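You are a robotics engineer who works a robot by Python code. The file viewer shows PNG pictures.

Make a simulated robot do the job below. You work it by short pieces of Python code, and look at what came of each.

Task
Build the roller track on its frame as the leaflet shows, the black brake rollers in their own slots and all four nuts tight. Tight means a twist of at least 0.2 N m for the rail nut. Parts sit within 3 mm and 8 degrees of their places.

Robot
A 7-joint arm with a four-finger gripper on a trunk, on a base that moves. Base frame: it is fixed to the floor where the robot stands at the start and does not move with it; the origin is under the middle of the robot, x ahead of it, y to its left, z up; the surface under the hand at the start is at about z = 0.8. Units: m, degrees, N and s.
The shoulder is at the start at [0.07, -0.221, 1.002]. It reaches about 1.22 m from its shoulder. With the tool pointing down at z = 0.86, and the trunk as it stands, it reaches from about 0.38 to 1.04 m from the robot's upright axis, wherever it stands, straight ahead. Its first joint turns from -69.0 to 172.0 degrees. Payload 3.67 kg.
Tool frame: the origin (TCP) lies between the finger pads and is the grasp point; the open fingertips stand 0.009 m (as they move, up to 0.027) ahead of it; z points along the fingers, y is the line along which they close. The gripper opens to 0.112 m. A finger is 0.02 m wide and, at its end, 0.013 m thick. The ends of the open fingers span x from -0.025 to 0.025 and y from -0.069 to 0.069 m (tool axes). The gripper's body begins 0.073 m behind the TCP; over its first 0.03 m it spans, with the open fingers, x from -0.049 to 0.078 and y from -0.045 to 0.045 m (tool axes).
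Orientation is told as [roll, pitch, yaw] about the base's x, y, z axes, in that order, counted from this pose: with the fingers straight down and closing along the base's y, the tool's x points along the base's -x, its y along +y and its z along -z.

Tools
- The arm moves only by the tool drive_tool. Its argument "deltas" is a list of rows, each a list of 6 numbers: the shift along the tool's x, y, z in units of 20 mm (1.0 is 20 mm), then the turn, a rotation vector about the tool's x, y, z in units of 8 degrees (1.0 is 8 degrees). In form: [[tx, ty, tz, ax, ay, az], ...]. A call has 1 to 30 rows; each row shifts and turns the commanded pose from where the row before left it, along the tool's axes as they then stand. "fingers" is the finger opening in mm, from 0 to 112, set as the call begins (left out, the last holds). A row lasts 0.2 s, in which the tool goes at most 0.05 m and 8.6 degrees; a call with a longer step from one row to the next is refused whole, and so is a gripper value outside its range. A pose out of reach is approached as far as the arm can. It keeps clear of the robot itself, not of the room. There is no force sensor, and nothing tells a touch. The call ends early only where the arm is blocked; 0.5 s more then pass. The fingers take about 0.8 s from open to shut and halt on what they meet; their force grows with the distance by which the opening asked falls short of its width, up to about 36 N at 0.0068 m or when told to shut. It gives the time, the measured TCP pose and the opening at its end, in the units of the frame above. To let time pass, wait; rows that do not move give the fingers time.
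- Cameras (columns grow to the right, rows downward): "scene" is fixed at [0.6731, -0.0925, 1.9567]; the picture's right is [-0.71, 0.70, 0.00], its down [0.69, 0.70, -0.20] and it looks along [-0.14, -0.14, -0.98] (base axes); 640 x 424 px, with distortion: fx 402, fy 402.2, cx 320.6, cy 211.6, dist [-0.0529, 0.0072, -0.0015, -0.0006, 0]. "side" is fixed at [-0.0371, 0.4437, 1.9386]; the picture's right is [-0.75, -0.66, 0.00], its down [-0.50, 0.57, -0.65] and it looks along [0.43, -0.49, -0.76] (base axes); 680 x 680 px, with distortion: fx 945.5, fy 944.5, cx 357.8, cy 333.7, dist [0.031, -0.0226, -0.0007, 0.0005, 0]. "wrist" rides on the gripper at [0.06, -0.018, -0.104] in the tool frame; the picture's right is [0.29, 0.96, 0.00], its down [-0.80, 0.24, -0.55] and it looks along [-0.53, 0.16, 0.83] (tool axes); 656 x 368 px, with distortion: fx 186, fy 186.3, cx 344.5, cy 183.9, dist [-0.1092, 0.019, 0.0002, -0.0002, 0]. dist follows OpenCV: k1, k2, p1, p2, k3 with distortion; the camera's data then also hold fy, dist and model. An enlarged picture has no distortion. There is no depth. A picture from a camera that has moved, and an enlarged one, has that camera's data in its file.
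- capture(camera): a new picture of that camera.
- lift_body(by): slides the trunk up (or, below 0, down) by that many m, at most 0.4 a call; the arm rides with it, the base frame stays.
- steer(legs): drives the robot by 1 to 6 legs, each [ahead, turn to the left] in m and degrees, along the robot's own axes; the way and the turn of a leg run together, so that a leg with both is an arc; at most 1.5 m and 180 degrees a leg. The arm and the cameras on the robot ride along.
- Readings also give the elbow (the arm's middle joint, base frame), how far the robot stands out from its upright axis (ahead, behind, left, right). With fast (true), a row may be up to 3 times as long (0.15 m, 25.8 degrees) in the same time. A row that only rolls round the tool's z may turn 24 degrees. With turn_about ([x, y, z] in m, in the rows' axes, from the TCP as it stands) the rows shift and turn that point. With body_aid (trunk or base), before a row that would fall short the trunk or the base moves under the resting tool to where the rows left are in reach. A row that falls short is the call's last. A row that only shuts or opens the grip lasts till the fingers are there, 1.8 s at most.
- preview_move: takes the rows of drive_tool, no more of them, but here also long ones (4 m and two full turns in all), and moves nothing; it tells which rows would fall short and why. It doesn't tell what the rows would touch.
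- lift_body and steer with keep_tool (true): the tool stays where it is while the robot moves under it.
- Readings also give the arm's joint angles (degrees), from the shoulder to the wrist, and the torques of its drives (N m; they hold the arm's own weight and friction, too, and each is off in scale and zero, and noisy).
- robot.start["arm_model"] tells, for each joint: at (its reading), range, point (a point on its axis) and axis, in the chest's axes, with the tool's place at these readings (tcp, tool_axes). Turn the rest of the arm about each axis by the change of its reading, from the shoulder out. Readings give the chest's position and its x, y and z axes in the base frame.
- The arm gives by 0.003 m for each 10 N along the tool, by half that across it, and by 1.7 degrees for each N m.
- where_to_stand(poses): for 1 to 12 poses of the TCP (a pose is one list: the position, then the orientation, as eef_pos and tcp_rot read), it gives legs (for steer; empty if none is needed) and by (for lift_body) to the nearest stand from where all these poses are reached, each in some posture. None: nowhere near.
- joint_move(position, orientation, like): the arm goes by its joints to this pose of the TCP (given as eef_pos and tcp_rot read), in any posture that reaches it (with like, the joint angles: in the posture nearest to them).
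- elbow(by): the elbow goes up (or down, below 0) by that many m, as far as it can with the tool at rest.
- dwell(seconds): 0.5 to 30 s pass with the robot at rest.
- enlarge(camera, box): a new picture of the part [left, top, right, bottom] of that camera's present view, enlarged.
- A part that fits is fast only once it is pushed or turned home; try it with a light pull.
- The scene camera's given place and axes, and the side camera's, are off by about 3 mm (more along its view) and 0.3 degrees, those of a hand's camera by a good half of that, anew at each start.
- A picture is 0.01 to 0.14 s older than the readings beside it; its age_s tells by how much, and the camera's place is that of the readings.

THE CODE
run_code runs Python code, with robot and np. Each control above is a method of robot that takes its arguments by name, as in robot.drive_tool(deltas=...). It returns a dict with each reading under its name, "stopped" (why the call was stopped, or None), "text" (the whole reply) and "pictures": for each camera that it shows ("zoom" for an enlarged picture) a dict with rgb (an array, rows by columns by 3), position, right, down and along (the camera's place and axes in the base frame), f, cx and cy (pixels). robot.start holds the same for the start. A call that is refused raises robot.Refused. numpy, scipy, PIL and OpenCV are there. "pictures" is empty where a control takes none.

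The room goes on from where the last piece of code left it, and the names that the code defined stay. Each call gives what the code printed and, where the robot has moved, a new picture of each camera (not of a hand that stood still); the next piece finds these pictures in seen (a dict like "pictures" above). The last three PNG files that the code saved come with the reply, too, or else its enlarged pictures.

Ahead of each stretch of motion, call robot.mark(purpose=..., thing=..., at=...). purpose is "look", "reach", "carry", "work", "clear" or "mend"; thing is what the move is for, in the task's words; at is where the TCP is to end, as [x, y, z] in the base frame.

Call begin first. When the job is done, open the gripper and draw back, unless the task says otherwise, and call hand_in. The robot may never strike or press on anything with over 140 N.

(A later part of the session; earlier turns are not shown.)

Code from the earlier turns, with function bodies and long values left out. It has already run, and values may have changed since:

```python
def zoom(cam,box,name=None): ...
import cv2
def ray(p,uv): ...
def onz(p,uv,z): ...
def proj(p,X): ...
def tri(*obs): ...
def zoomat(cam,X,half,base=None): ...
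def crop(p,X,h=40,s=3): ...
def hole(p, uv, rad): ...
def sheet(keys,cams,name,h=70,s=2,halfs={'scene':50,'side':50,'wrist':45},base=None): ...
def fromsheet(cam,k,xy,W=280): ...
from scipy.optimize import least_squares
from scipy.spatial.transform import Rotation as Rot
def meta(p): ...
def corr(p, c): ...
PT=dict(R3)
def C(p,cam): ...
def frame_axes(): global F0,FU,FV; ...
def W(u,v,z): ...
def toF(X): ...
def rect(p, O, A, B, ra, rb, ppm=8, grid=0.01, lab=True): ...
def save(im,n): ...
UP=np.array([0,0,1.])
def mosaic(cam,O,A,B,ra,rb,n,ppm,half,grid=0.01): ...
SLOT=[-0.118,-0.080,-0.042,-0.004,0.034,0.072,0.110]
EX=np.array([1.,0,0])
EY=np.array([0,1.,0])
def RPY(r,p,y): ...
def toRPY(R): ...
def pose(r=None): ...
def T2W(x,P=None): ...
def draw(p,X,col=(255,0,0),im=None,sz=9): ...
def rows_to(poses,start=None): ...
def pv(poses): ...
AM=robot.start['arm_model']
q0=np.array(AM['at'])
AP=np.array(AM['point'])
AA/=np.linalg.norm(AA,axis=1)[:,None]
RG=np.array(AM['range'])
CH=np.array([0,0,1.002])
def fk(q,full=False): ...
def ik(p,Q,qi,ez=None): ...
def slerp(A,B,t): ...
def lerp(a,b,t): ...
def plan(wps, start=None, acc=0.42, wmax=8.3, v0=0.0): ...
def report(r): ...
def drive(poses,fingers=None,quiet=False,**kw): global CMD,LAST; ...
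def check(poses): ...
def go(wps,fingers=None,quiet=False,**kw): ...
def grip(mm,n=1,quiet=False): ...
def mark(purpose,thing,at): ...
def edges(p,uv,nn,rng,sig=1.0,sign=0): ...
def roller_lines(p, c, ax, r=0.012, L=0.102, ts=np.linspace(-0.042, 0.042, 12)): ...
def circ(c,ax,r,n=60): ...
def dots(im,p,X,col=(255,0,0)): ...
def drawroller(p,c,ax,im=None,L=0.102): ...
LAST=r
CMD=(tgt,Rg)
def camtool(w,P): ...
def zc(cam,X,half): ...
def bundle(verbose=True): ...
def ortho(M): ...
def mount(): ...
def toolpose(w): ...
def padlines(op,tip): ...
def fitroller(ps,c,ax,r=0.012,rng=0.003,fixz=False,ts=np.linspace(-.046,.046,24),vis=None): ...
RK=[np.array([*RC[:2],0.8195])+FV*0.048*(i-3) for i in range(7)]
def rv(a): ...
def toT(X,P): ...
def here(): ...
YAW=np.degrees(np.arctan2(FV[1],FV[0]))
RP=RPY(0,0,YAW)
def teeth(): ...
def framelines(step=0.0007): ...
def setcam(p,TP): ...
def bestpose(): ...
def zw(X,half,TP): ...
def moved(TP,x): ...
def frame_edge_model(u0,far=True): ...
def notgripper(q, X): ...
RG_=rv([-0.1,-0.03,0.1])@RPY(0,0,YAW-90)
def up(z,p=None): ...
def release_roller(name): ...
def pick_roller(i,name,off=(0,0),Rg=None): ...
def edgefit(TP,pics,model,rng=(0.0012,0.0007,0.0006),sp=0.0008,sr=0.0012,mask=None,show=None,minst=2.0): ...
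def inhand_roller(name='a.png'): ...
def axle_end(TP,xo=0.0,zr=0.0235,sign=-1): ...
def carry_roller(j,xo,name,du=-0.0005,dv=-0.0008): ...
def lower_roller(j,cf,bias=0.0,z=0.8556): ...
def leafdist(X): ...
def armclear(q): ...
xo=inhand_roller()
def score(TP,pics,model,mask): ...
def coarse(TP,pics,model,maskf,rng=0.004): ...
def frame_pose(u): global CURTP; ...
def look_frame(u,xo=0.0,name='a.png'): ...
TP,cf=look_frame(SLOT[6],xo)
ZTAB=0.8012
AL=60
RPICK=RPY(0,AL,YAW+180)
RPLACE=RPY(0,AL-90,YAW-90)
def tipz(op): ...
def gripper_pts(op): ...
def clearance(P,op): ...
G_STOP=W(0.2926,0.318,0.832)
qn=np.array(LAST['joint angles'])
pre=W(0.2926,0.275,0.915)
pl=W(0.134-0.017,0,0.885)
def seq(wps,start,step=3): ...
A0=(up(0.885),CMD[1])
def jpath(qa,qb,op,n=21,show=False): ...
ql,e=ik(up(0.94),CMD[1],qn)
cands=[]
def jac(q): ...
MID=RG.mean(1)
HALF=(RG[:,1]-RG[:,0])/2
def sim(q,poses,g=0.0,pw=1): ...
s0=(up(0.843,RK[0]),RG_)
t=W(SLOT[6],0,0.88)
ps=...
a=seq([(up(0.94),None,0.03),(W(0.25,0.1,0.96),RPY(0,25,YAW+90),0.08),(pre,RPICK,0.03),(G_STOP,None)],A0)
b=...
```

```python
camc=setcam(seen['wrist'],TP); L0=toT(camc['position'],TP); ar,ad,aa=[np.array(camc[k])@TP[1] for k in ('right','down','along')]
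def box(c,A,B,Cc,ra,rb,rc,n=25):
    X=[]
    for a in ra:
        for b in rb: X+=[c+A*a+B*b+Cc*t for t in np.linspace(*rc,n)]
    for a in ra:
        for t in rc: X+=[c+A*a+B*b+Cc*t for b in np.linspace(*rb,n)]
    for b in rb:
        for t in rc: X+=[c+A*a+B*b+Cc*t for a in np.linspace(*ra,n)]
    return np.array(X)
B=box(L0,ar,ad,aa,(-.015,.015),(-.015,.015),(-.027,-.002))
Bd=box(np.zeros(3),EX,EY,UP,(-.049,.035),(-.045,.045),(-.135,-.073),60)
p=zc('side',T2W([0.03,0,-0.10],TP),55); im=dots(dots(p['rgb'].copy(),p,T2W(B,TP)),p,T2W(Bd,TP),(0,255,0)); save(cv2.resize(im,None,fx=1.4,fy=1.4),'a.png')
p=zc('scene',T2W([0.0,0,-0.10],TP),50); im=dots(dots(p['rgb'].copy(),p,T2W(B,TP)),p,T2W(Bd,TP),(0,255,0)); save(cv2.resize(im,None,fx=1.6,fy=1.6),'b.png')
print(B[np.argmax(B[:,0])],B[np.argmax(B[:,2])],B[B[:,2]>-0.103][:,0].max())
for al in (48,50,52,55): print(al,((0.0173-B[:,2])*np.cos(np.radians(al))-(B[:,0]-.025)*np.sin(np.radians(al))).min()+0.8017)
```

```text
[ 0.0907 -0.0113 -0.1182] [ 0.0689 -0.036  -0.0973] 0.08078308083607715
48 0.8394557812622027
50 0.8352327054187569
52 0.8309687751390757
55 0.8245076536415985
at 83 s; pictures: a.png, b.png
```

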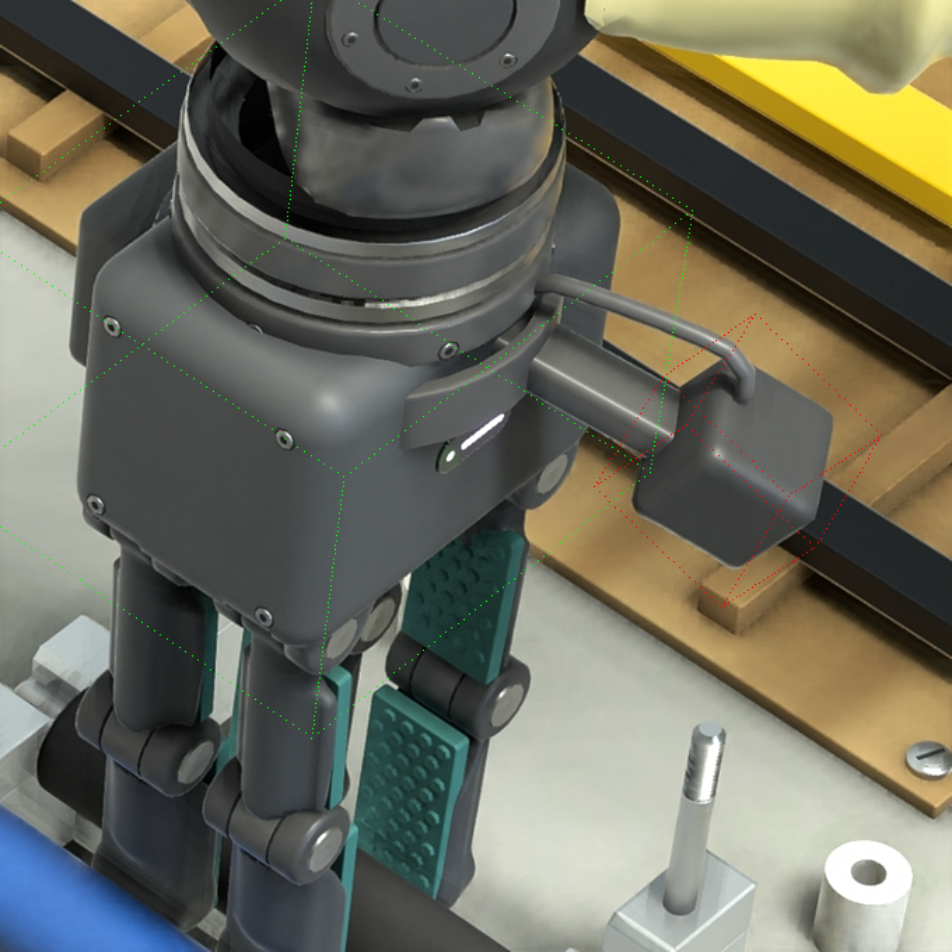

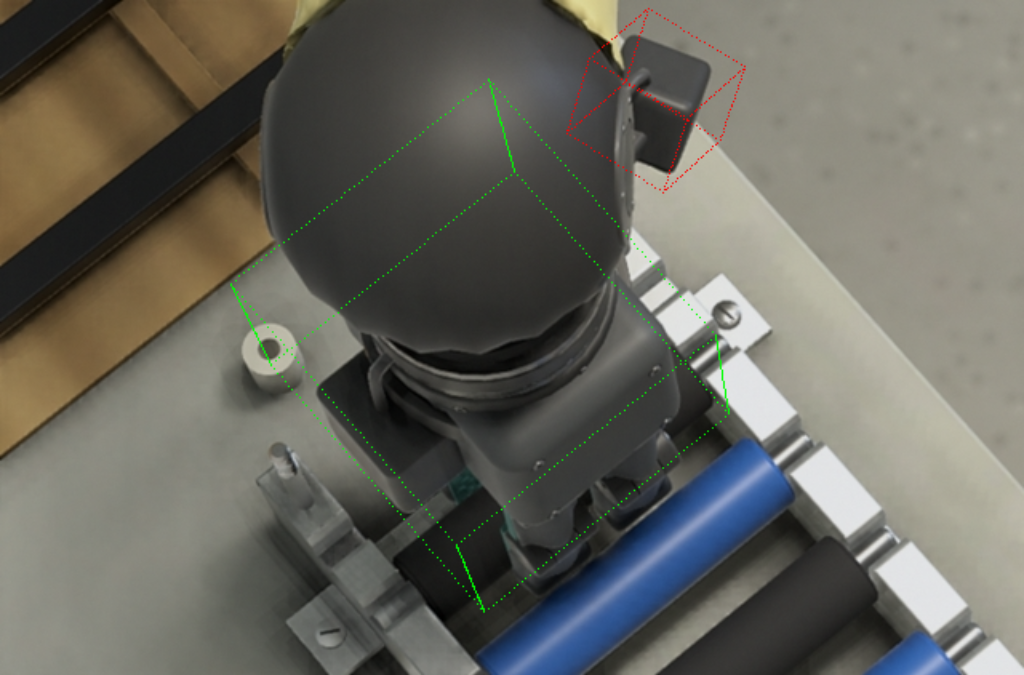

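```python
AL=55; RPICK=RPY(0,-AL,YAW); RPLACE=RPY(0,90-AL,YAW+90)
CAMBOX=box(L0,ar,ad,aa,(-.014,.014),(-.014,.014),(-.027,-.002),2)
def gripper_pts(op):
    t=tipz(op); X=[]
    for sy in (1,-1):
        for x in (-.025,0,.025):
            X+=[[x,sy*op/2,t],[x,sy*(op/2+.013),t],[x*1.08,sy*(op/2+.021),t-.047],[x*1.08,sy*op/2,t-.047]]
    for x in (-.049,0,.03):
        for y in (-.045,0,.045):
            for z in (-.073,-.10,-.135): X.append([x,y,z])
    for a in np.arange(0,6.28,.785):
        for z in (-.17,-.22,-.26): X.append([.052*np.cos(a),.052*np.sin(a),z])
    return np.r_[np.array(X),CAMBOX]
G_STOP=W(0.2926,0.3182,0.8323); PRE=W(0.2926,0.305,0.860)
wa=[(up(0.945),None,(0.04,0.04)),(W(0.28,0.10,0.95),slerp(CMD[1],RPICK,0.55),0.08),(W(0.2926,0.275,0.905),RPICK,0.04),(PRE,None,0,0.025)]
pa=plan(wa,start=A0); qa=sim(ql*0+ik(A0[0],A0[1],qn)[0],pa,0.06,3)
for P,q in zip(pa,qa): print(toF(P[0]),np.round(q),clearance(P,0.1),round(armclear(q),3))
print(pv([A0]+pa))
pl=W(0.134-0.026,0,0.885)
wb=[(W(0.2926,0.305,0.89),None,0.03,0.02),(W(0.27,0.13,0.96),slerp(RPICK,RPLACE,0.45),0.08),(W(0.10,0,0.955),RPLACE,0.03),(pl,None,0,0.02)]
pb=plan(wb,start=(G_STOP,RPICK)); qb=sim(qa[-1],pb,0.06,3)
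for P,q in zip(pb,qb): print(toF(P[0]),np.round(q),clearance(P,0.091),round(armclear(q),3))
print(pv([A0]+pa[1::2]+[(G_STOP,RPICK)]+pb[1::2]+[pb[-1]]))
```

```text
[ 0.1097 -0.0021  0.8942] [153.  82.  39. 130. -77. -94.  48.] low 0.880 leaf 0.148 wall 0.331 0.217
[ 0.1116 -0.001   0.9216] [152.  82.  43. 129. -75. -97.  48.] low 0.907 leaf 0.162 wall 0.331 0.231
[0.1396 0.0158 0.9457] [151.  85.  48. 127. -79. -98.  44.] low 0.929 leaf 0.160 wall 0.323 0.234
[0.1785 0.0392 0.947 ] [149.  89.  52. 125. -85. -97.  39.] low 0.928 leaf 0.141 wall 0.309 0.222
[0.2174 0.0626 0.9481] [146.  93.  56. 123. -91. -93.  34.] low 0.927 leaf 0.122 wall 0.290 0.215
[0.2517 0.0921 0.9467] [142.  95.  58. 120. -96. -87.  29.] low 0.923 leaf 0.100 wall 0.260 0.207
[0.275  0.1303 0.9408] [ 138.   96.   60.  118. -101.  -77.   27.] low 0.915 leaf 0.078 wall 0.222 0.191
[0.2852 0.1733 0.9311] [ 134.   94.   59.  115. -105.  -67.   27.] low 0.904 leaf 0.060 wall 0.179 0.168
[0.2884 0.2171 0.9199] [ 130.   92.   59.  112. -109.  -56.   30.] low 0.892 leaf 0.058 wall 0.136 0.144
[0.2912 0.2581 0.9069] [ 126.   89.   58.  109. -114.  -47.   33.] low 0.878 leaf 0.053 wall 0.096 0.13
[0.2924 0.2848 0.8872] [ 123.   86.   57.  106. -117.  -41.   37.] low 0.859 leaf 0.066 wall 0.070 0.125
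[0.2926 0.2999 0.8677] [ 120.   85.   57.  104. -119.  -38.   39.] low 0.839 leaf 0.081 wall 0.055 0.126
[0.2926 0.305  0.86  ] [ 119.   84.   57.  104. -120.  -37.   40.] low 0.831 leaf 0.081 wall 0.050 0.126
every row is in reach
[0.2926 0.3161 0.8416] [ 117.   83.   57.  102. -121.  -34.   42.] low 0.811 leaf 0.081 wall 0.036 0.126
[0.2926 0.3117 0.8608] [ 118.   83.   58.  103. -120.  -36.   40.] low 0.830 leaf 0.081 wall 0.041 0.126
[0.2919 0.3013 0.8835] [ 119.   84.   60.  104. -116.  -40.   35.] low 0.852 leaf 0.079 wall 0.050 0.125
[0.2889 0.2765 0.9014] [ 121.   86.   62.  106. -110.  -47.   24.] low 0.866 leaf 0.061 wall 0.070 0.125
[0.2855 0.25   0.912 ] [ 122.   87.   64.  107. -106.  -54.   15.] low 0.873 leaf 0.048 wall 0.091 0.128
[0.2821 0.2235 0.9226] [ 123.   88.   66.  109. -103.  -62.    7.] low 0.882 leaf 0.051 wall 0.112 0.137
[0.2785 0.1971 0.9331] [ 124.   89.   68.  110. -100.  -69.   -0.] low 0.891 leaf 0.050 wall 0.134 0.148
[0.2726 0.1721 0.9421] [125.  89.  70. 112. -99. -77.  -6.] low 0.899 leaf 0.060 wall 0.155 0.159
[0.2634 0.149  0.949 ] [125.  88.  72. 114. -98. -83. -11.] low 0.907 leaf 0.077 wall 0.174 0.168
[0.2511 0.1278 0.9539] [125.  88.  73. 115. -97. -89. -15.] low 0.914 leaf 0.095 wall 0.192 0.176
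[0.2358 0.1083 0.957 ] [125.  86.  73. 118. -97. -95. -18.] low 0.919 leaf 0.105 wall 0.210 0.182
[0.2176 0.0905 0.9582] [ 125.   85.   74.  120.  -96. -100.  -21.] low 0.923 leaf 0.099 wall 0.226 0.188
[0.197  0.0742 0.9579] [ 125.   82.   73.  122.  -96. -105.  -23.] low 0.921 leaf 0.094 wall 0.241 0.195
[0.176  0.0581 0.9572] [ 125.   80.   72.  124.  -95. -109.  -25.] low 0.921 leaf 0.098 wall 0.256 0.204
[0.1549 0.042  0.9566] [ 126.   77.   71.  127.  -93. -113.  -27.] low 0.921 leaf 0.109 wall 0.270 0.213
[0.1339 0.0259 0.956 ] [ 127.   74.   69.  129.  -92. -117.  -28.] low 0.922 leaf 0.121 wall 0.286 0.223
[0.1134 0.0101 0.9534] [ 128.   71.   67.  131.  -90. -119.  -29.] low 0.923 leaf 0.133 wall 0.303 0.232
[0.103  0.0005 0.9342] [ 128.   69.   64.  133.  -91. -119.  -29.] low 0.906 leaf 0.131 wall 0.314 0.228
[ 0.1047 -0.      0.9141] [ 128.   69.   60.  134.  -92. -117.  -29.] low 0.886 leaf 0.121 wall 0.315 0.218
[ 0.1069 -0.      0.8945] [ 128.   69.   58.  134.  -94. -115.  -28.] low 0.866 leaf 0.111 wall 0.315 0.208
[0.108 0.    0.885] [ 129.   69.   55.  134.  -95. -114.  -28.] low 0.856 leaf 0.106 wall 0.315 0.203
every row is in reach
at 83 s; pictures: scene, wrist, side
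```

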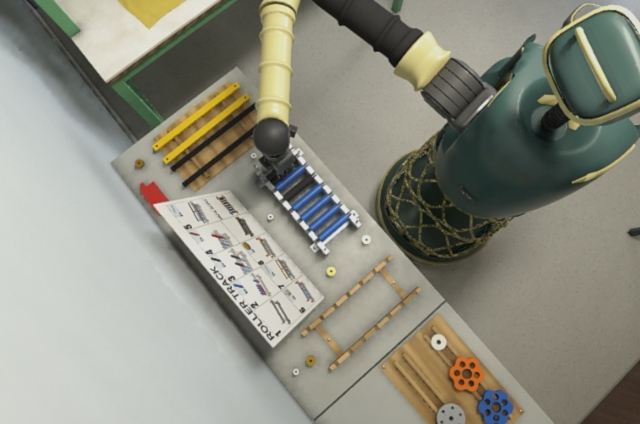

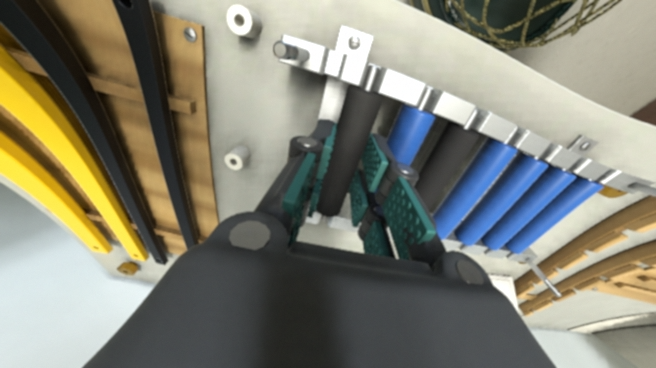

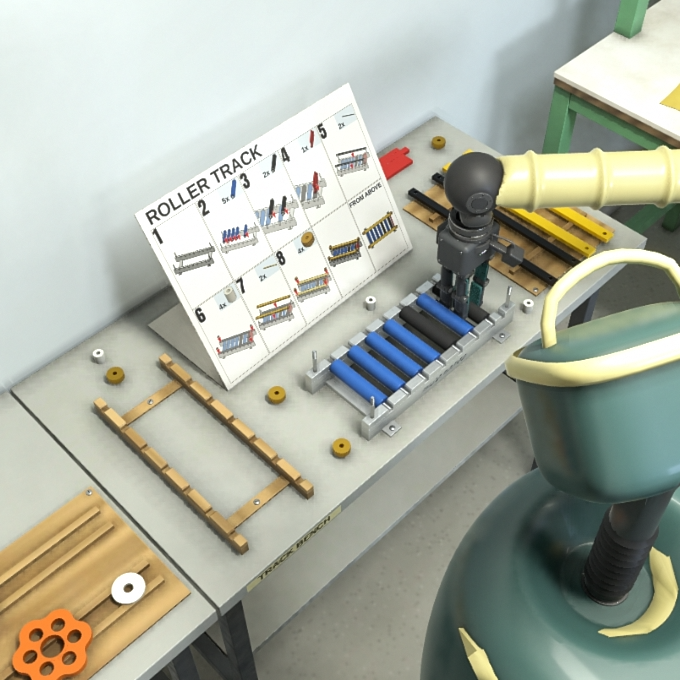

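```python
release_roller('black brake roller')
mark('reach','red end stop',G_STOP)
r=go(wa,fingers=101); print(r['elbow'])
```

```text
t 87.7 pos [ 0.8012 -0.6267  0.8598] err mm [ 1.7  0.5 -0.2] rot err [-0.07 -0.2   0.08] open 0.1007 stopped None
   q [137.8, 81.4, 35.4, 103.8, -120.1, -33.7, 43.2] tau [22.62, -32.38, 22.01, -2.49, -0.76, 1.06, 0.2]
[0.1612, -0.7324, 1.0543]
at 88 s; pictures: scene, wrist, side
```

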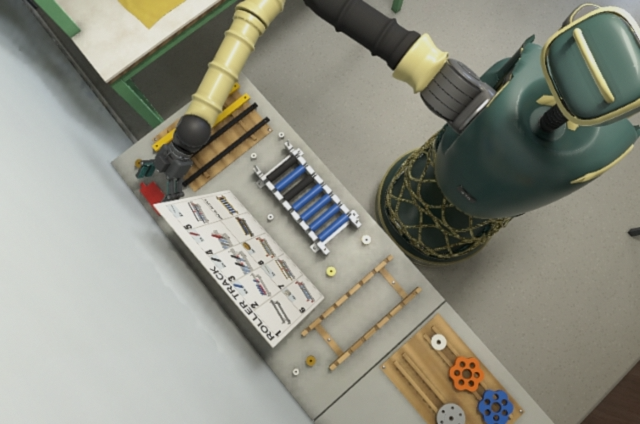

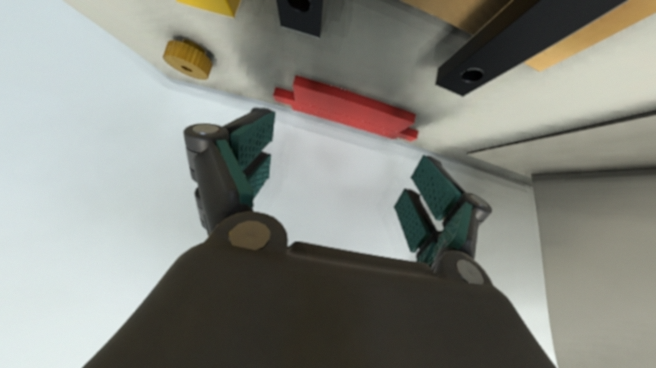

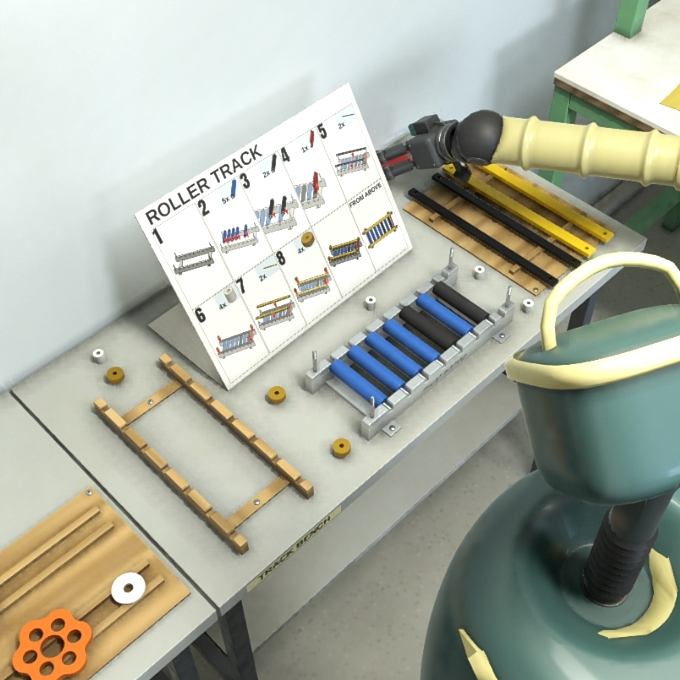

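```python
here(); TP=bestpose()
def stop_corners(t=0.008,wu=0.0455,wl=0.0505,we=0.065,hu=0.026,he=0.0114,hl=0.0214):
    # plate axes: a along its length, h up (0 at the ears' top), n out of the face that lies up (0 at the table)
    o=[(wu,hu),(wu,0),(we,0),(we,-he),(wl,-he),(wl,-hl)]; o=o+[(-a,h) for a,h in o[::-1]]
    return o,t
def stop_lines(step=0.0006,**k):
    o,t=stop_corners(**k); X=[]
    for i in range(len(o)):
        a,b=np.array(o[i]),np.array(o[(i+1)%len(o)])
        for s in np.linspace(0,1,int(np.linalg.norm(b-a)/step)+2): X+=[[*(a+(b-a)*s),0],[*(a+(b-a)*s),t]]
        X+=[[*a,z] for z in np.arange(0,t,step)]
    return np.array(X)
SP=(W(0.2926,0.3395,ZTAB),np.array([-FU,-FV,UP]).T); print(np.linalg.det(SP[1]))
ims=[]
for X,h in ((W(0.2926+0.045,0.325,0.81),42),(W(0.2926-0.045,0.325,0.81),42)):
    p=zw(X,h,TP); ims.append(dots(p['rgb'].copy(),p,T2W(stop_lines(),SP),(0,255,255)))
save(cv2.resize(np.vstack(ims),None,fx=1.6,fy=1.6,interpolation=cv2.INTER_CUBIC),'a.png'); PA=[zw(W(0.2926+0.045,0.325,0.81),42,TP),zw(W(0.2926-0.045,0.325,0.81),42,TP)]
ims=[]
for y in (-0.05,0.05):
    p=zw(T2W([0.015,y,0.008],TP),50,TP); ims.append(dots(p['rgb'].copy(),p,T2W(padlines(.1007,tipz(.1007)),TP)))
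save(cv2.resize(np.vstack(ims),None,fx=1.6,fy=1.6,interpolation=cv2.INTER_CUBIC),'b.png'); print(tipz(.1007))
p=zc('scene',W(0.31,0.31,0.82),45); im=dots(dots(p['rgb'].copy(),p,T2W(stop_lines(),SP),(0,255,255)),p,T2W(padlines(.1007,tipz(.1007)),TP),(255,255,0)); save(cv2.resize(im,None,fx=1.6,fy=1.6,interpolation=cv2.INTER_CUBIC),'c.png')
```

```text
cam-pose minus cmd mm [ 2.08  2.34 -0.45] rot [ 0.02 -0.06  0.16]  reading minus cam [-0.4  -1.88  0.25]
0.9999999999999998
0.01393044841945426
at 88 s; pictures: a.png, b.png, c.png
```

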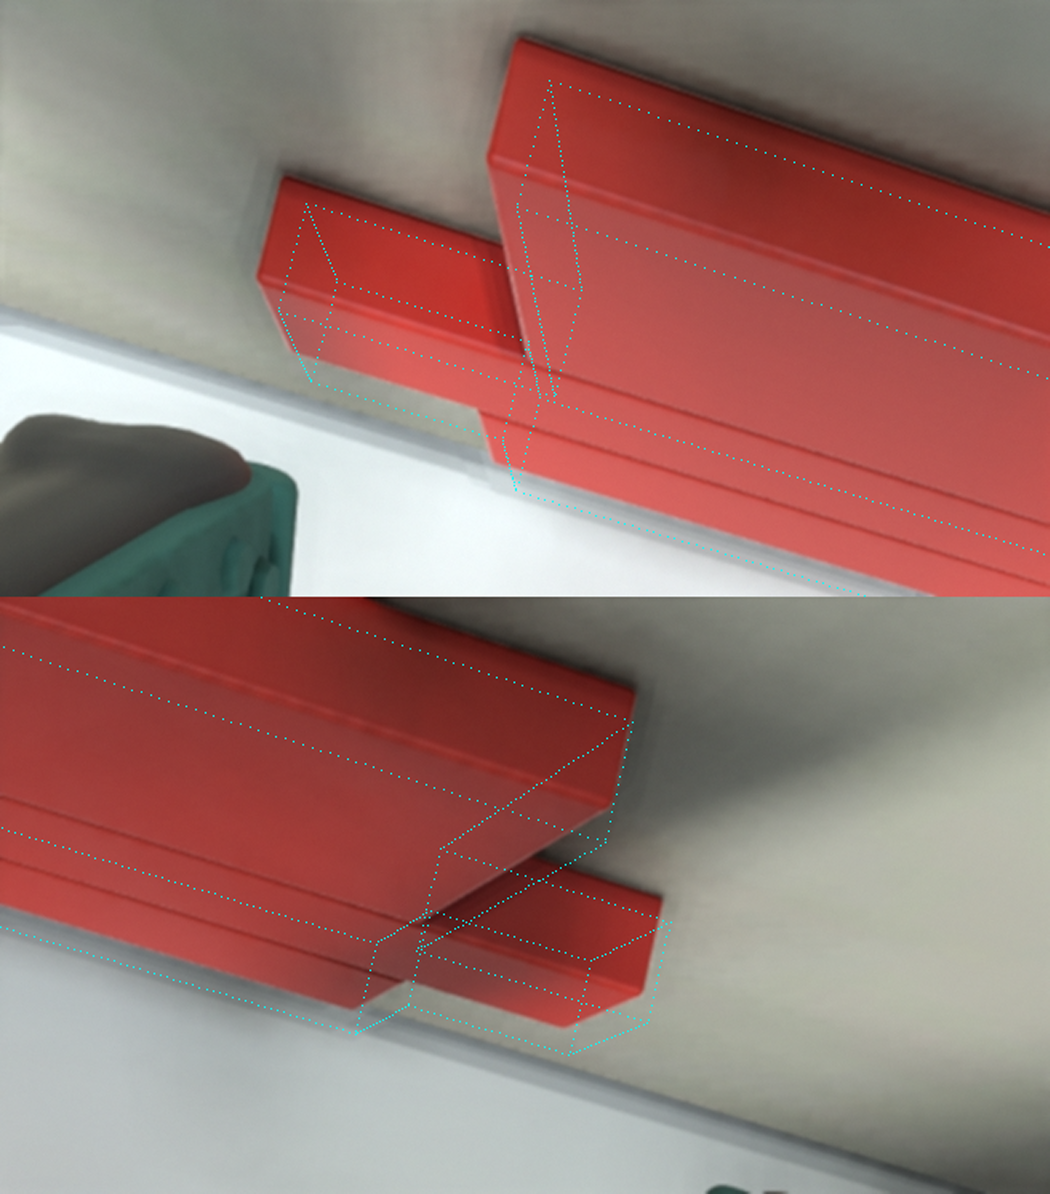

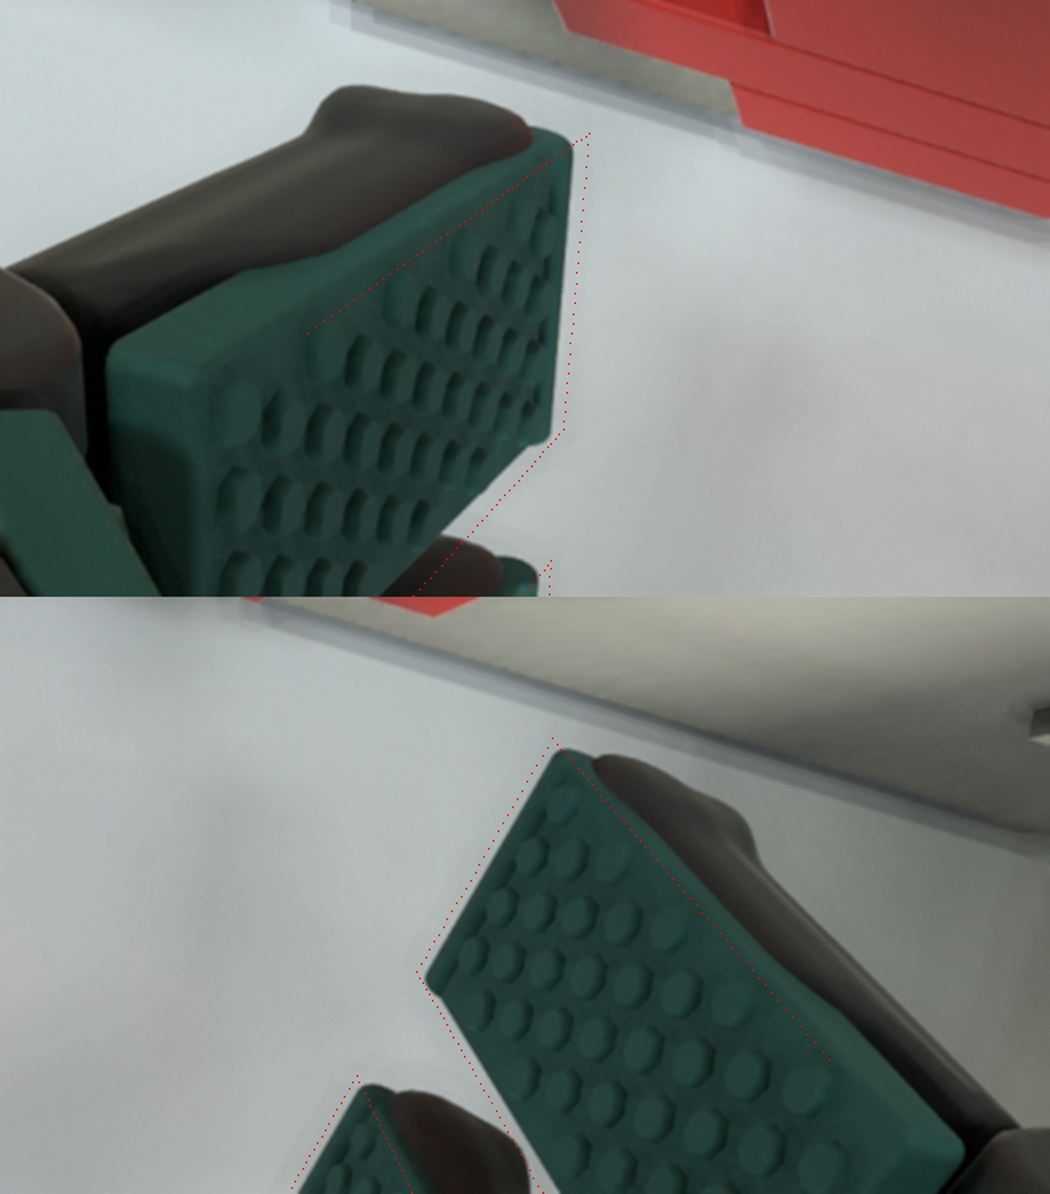

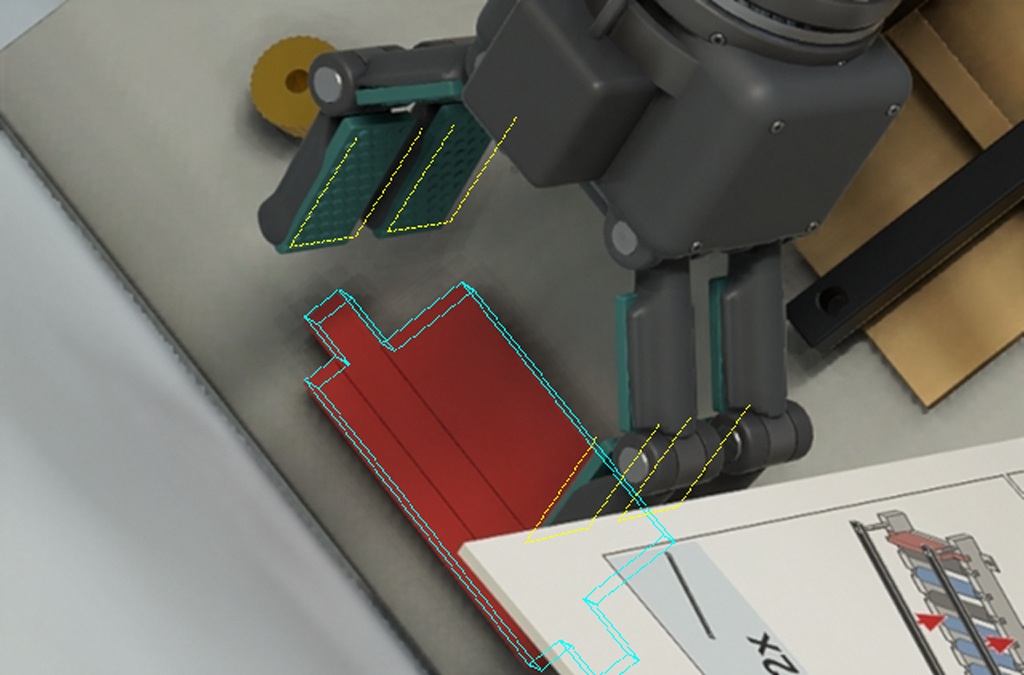

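```python
def stop_pt(code,d):
    s,name,top=code
    a,h={'U':(d['wu'],d['hu']),'E':(d['we'],0),'E2':(d['we'],-d['he']),'R':(d['wl'],-d['he']),'L':(d['wl'],-d['hl']),'R0':(d['wu'],0)}[name]
    return np.array([s*a,h,d['t']*top])
DIM=dict(t=0.008,wu=0.0455,wl=0.0505,we=0.065,hu=0.026,he=0.0114,hl=0.0214)
def px(xy,s=1.6,H=597): return (np.array([xy[0],xy[1]%H])+.5)/s-.5
ob=[(0,(-1,'U',0),(519,35)),(0,(-1,'U',1),(486,159)),(0,(-1,'E',0),(282,176)),(0,(-1,'E',1),(256,277)),(0,(-1,'E2',1),(290,350)),(0,(-1,'R',1),(479,408)),(0,(-1,'L',1),(494,463)),
(1,(1,'U',0),(636,690)),(1,(1,'U',1),(611,806)),(1,(1,'E',0),(663,897)),(1,(1,'E',1),(643,993)),(1,(1,'E2',1),(567,1027)),(1,(1,'R',1),(405,981)),(1,(1,'L',1),(354,1008))]
ks=list(DIM); sg=np.array([.0004,.0004,.0005,.0002,.0004,.0003,.0005])
def res(x):
    T=moved(TP,x[:6]); d={k:DIM[k]+x[6+i] for i,k in enumerate(ks)}; S=(SP[0],Rot.from_rotvec([0,0,x[13]]).as_matrix()@SP[1]); r=[]
    for i,c_,xy in ob: r+=list((proj(setcam(PA[i],T),T2W(stop_pt(c_,d),S))-px(xy))/1.5)
    return np.r_[r,x[:3]/.002,x[3:6]/.0015,x[6:13]/sg,x[13]/.005]
s=least_squares(res,np.zeros(14),x_scale=1e-3); sd_=np.sqrt(np.diag(np.linalg.inv(s.jac.T@s.jac)))
T1=moved(TP,s.x[:6]); D1={k:DIM[k]+s.x[6+i] for i,k in enumerate(ks)}
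print('tool minus cmd (u,v,z)',(toF(T1[0])-toF(CMD[0]))*1e3,'sd',sd_[:3]*1e3,'rot',np.degrees(Rot.from_matrix(T1[1]@CMD[1].T).as_rotvec()),'plate yaw',np.degrees(s.x[13]),np.degrees(sd_[13]))
print({k:round(v*1e3,2) for k,v in D1.items()},np.abs(s.fun[:28]).mean()*1.5)
ims=[]
for k in ('nutA','b1f','b2f'):
    p=zw(PT[k],45,T1); q=dict(p); q['rgb']=draw(p,PT[k]); ims.append(crop(q,PT[k],150,1)[0])
save(np.hstack(ims),'a.png')
p=zc('scene',W(0.31,0.31,0.82),45); im=dots(dots(p['rgb'].copy(),p,T2W(stop_lines(**D1),SP),(0,255,255)),p,T2W(padlines(.1007,tipz(.1007)),T1),(255,255,0)); save(cv2.resize(im,None,fx=1.6,fy=1.6,interpolation=cv2.INTER_CUBIC),'c.png')
```

```text
tool minus cmd (u,v,z) [-2.0795  2.2397  0.7806] sd [0.4367 0.104  0.2237] rot [ 0.0759 -0.0911  0.0879] plate yaw -0.008900831836203563 0.12818641697819375
{'t': np.float64(7.61), 'wu': np.float64(45.83), 'wl': np.float64(50.77), 'we': np.float64(64.92), 'hu': np.float64(26.46), 'he': np.float64(11.26), 'hl': np.float64(21.26)} 0.5690672548149109
at 88 s; pictures: a.png, c.png
```

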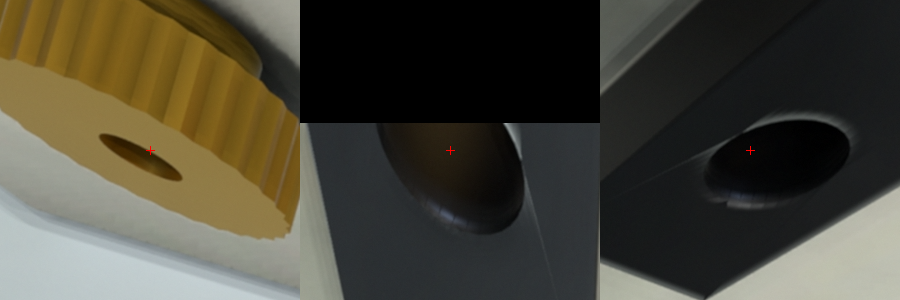

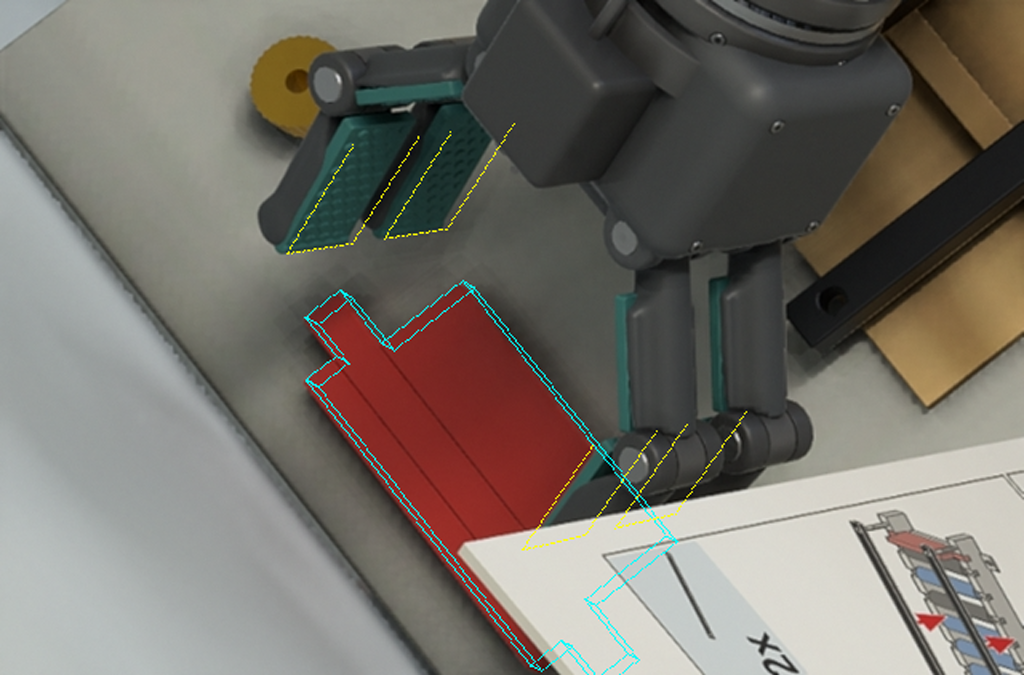

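```python
DIM=dict(t=0.0079,wu=0.046,wl=0.051,we=0.065,hu=0.0265,he=0.0113,hl=0.0213)
g=W(0.2926+0.0020,0.3187-0.0022,0.8321-0.0006); Rg=rv([-0.07,0.09,-0.09])@RPICK
r=go([(g+np.array([0,0,0.012])-FV*0.004,Rg,0.006,0.012),(g,None,0,0.006)])
```

```text
t 89.1 pos [ 0.8128 -0.6297  0.8315] err mm [1.9 0.2 0. ] rot err [ 0.01 -0.09  0.17] open 0.1007 stopped None
   q [134.4, 79.4, 34.7, 101.9, -122.9, -29.9, 46.9] tau [24.81, -30.39, 22.56, -2.74, -0.61, 0.88, 0.11]
at 89 s; pictures: scene, wrist, side
```

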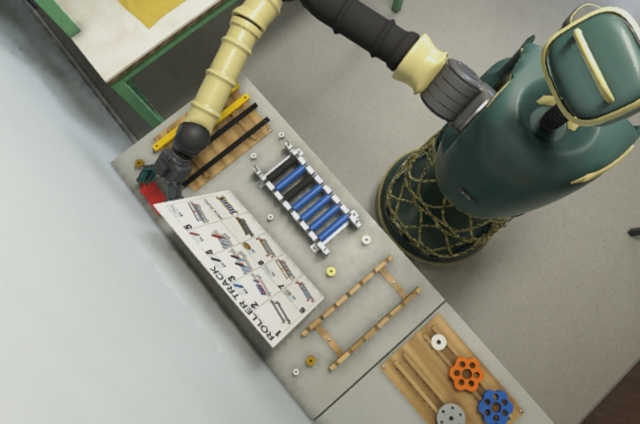

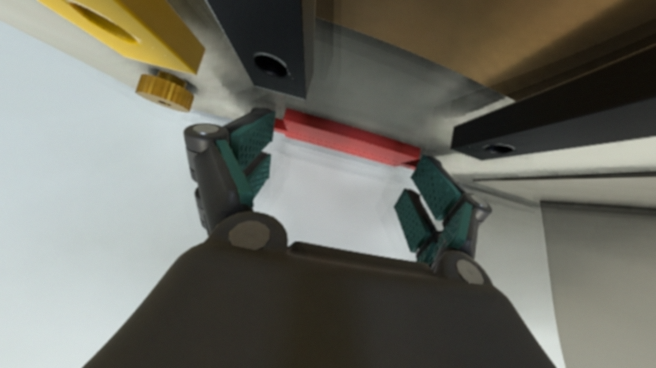

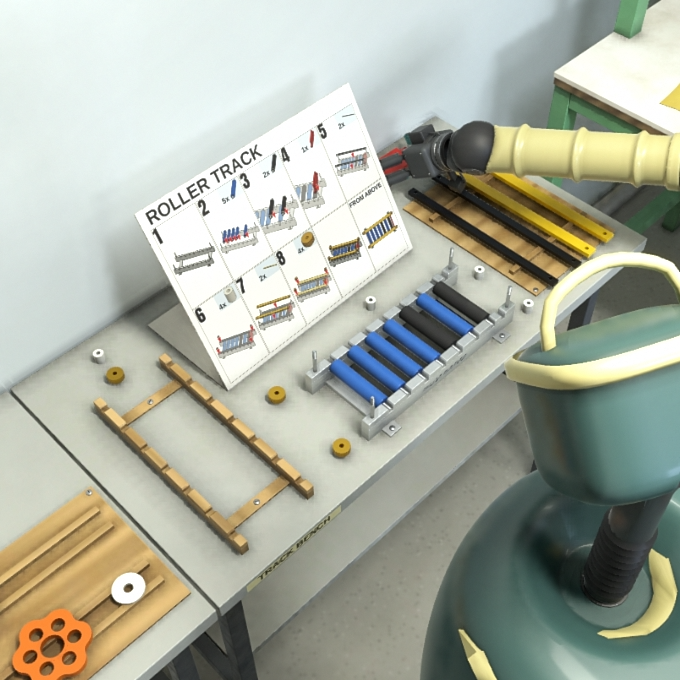

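```python
here(); TP=(W(0.2926,0.3187,0.8321),RPICK)
PA=[zw(W(0.2926+0.042,0.32,0.806),36,TP),zw(W(0.2926-0.040,0.32,0.806),36,TP)]
save(cv2.resize(np.vstack([dots(p['rgb'].copy(),p,T2W(stop_lines(**DIM),SP),(0,255,255)) for p in PA]),None,fx=1.6,fy=1.6,interpolation=cv2.INTER_CUBIC),'a.png'); print(PA[0]['rgb'].shape)
```

```text
cam-pose minus cmd mm [ 1.75  2.24 -1.18] rot [ 0.1  -0.18  0.23]  reading minus cam [ 0.19 -2.03  1.18]
(373, 656, 3)
at 89 s; pictures: a.png
```

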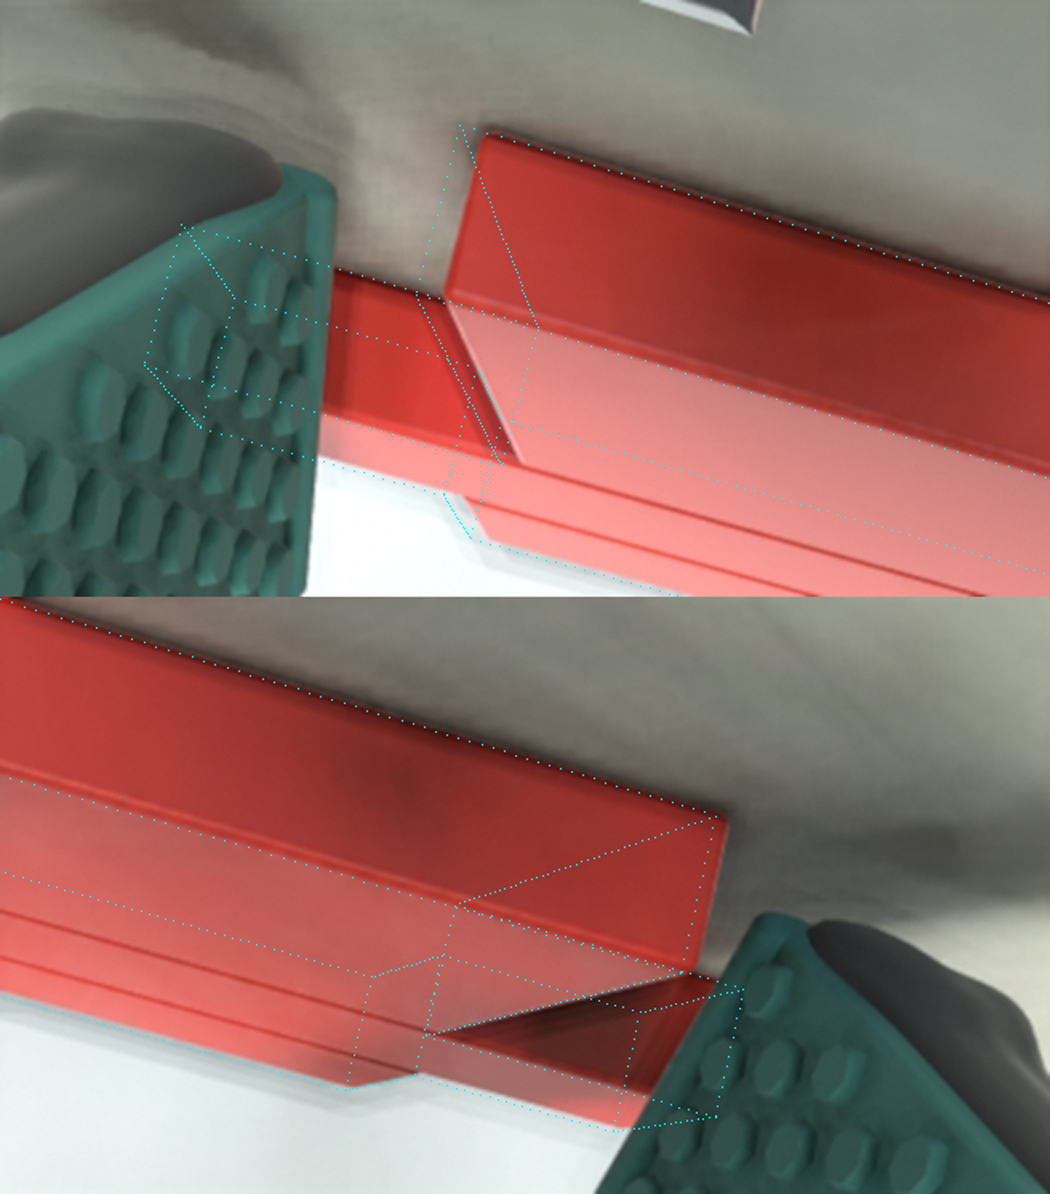

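```python
r=grip(84)
```

```text
t 89.6 pos [ 0.8122 -0.6284  0.8316] err mm [1.3 1.5 0.1] rot err [ 0.07 -0.09  0.25] open 0.0921 stopped None
   q [134.4, 79.3, 34.7, 101.9, -122.8, -29.9, 47.0] tau [24.23, -30.17, 21.57, -2.56, -0.75, 0.89, 0.21]
at 90 s; pictures: scene, wrist, side
```

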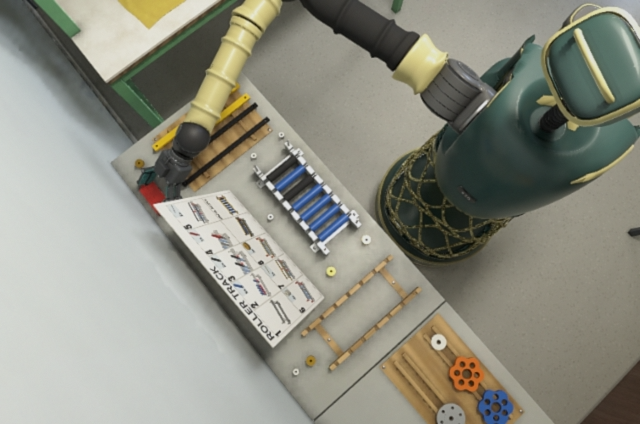

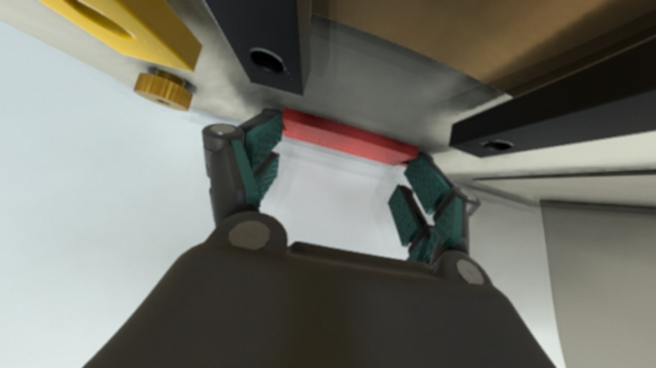

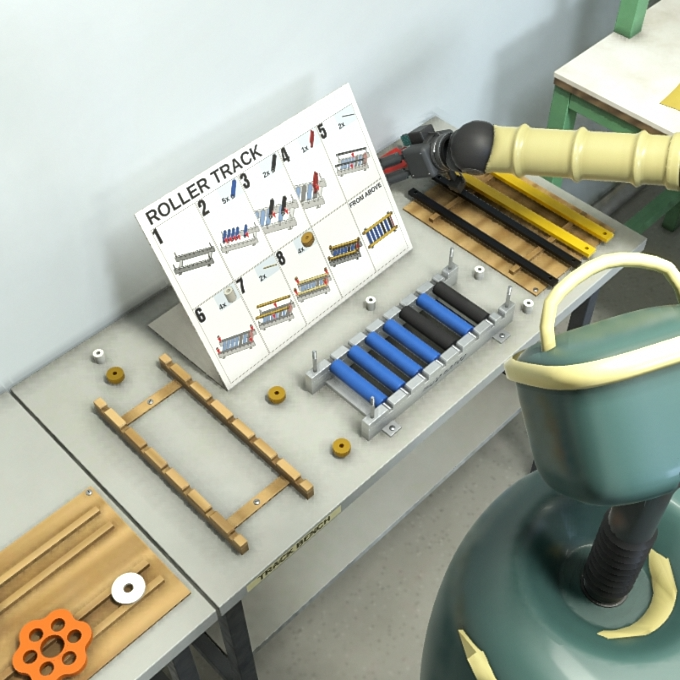

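```python
SIN=(toT(SP[0],TP),TP[1].T@SP[1]); print(SIN)
def stop_world(TP,S=None):
    S=S or SIN; return T2W(S[0],TP),TP[1]@S[1]
def show_stop(TP,name):
    S=stop_world(TP); P_=[zw(T2W([-0.042,0.018,0.004],S),36,TP),zw(T2W([0.040,0.018,0.004],S),36,TP)]
    save(cv2.resize(np.vstack([dots(p['rgb'].copy(),p,T2W(stop_lines(**DIM),S),(0,255,255)) for p in P_]),None,fx=1.6,fy=1.6,interpolation=cv2.INTER_CUBIC),name); return P_
PA=show_stop(TP,'a.png')
mark('carry','red end stop',W(0.108,0,0.868))
r=go([(CMD[0]+UP*0.02-FV*0.004,None,0,0.006)])
```

```text
(array([0.0134, 0.    , 0.0348]), array([[ 0.    ,  0.5736, -0.8192],
       [ 1.    , -0.    ,  0.    ],
       [-0.    , -0.8192, -0.5736]]))
t 90.7 pos [ 0.8072 -0.6282  0.8532] err mm [0.3 1.4 1.7] rot err [ 0.18 -0.1   0.22] open 0.0921 stopped None
   q [136.9, 80.2, 34.9, 102.7, -120.2, -32.1, 44.0] tau [23.54, -32.62, 22.26, -2.96, -0.86, 1.05, 0.24]
at 91 s; pictures: scene, wrist, side, a.png
```

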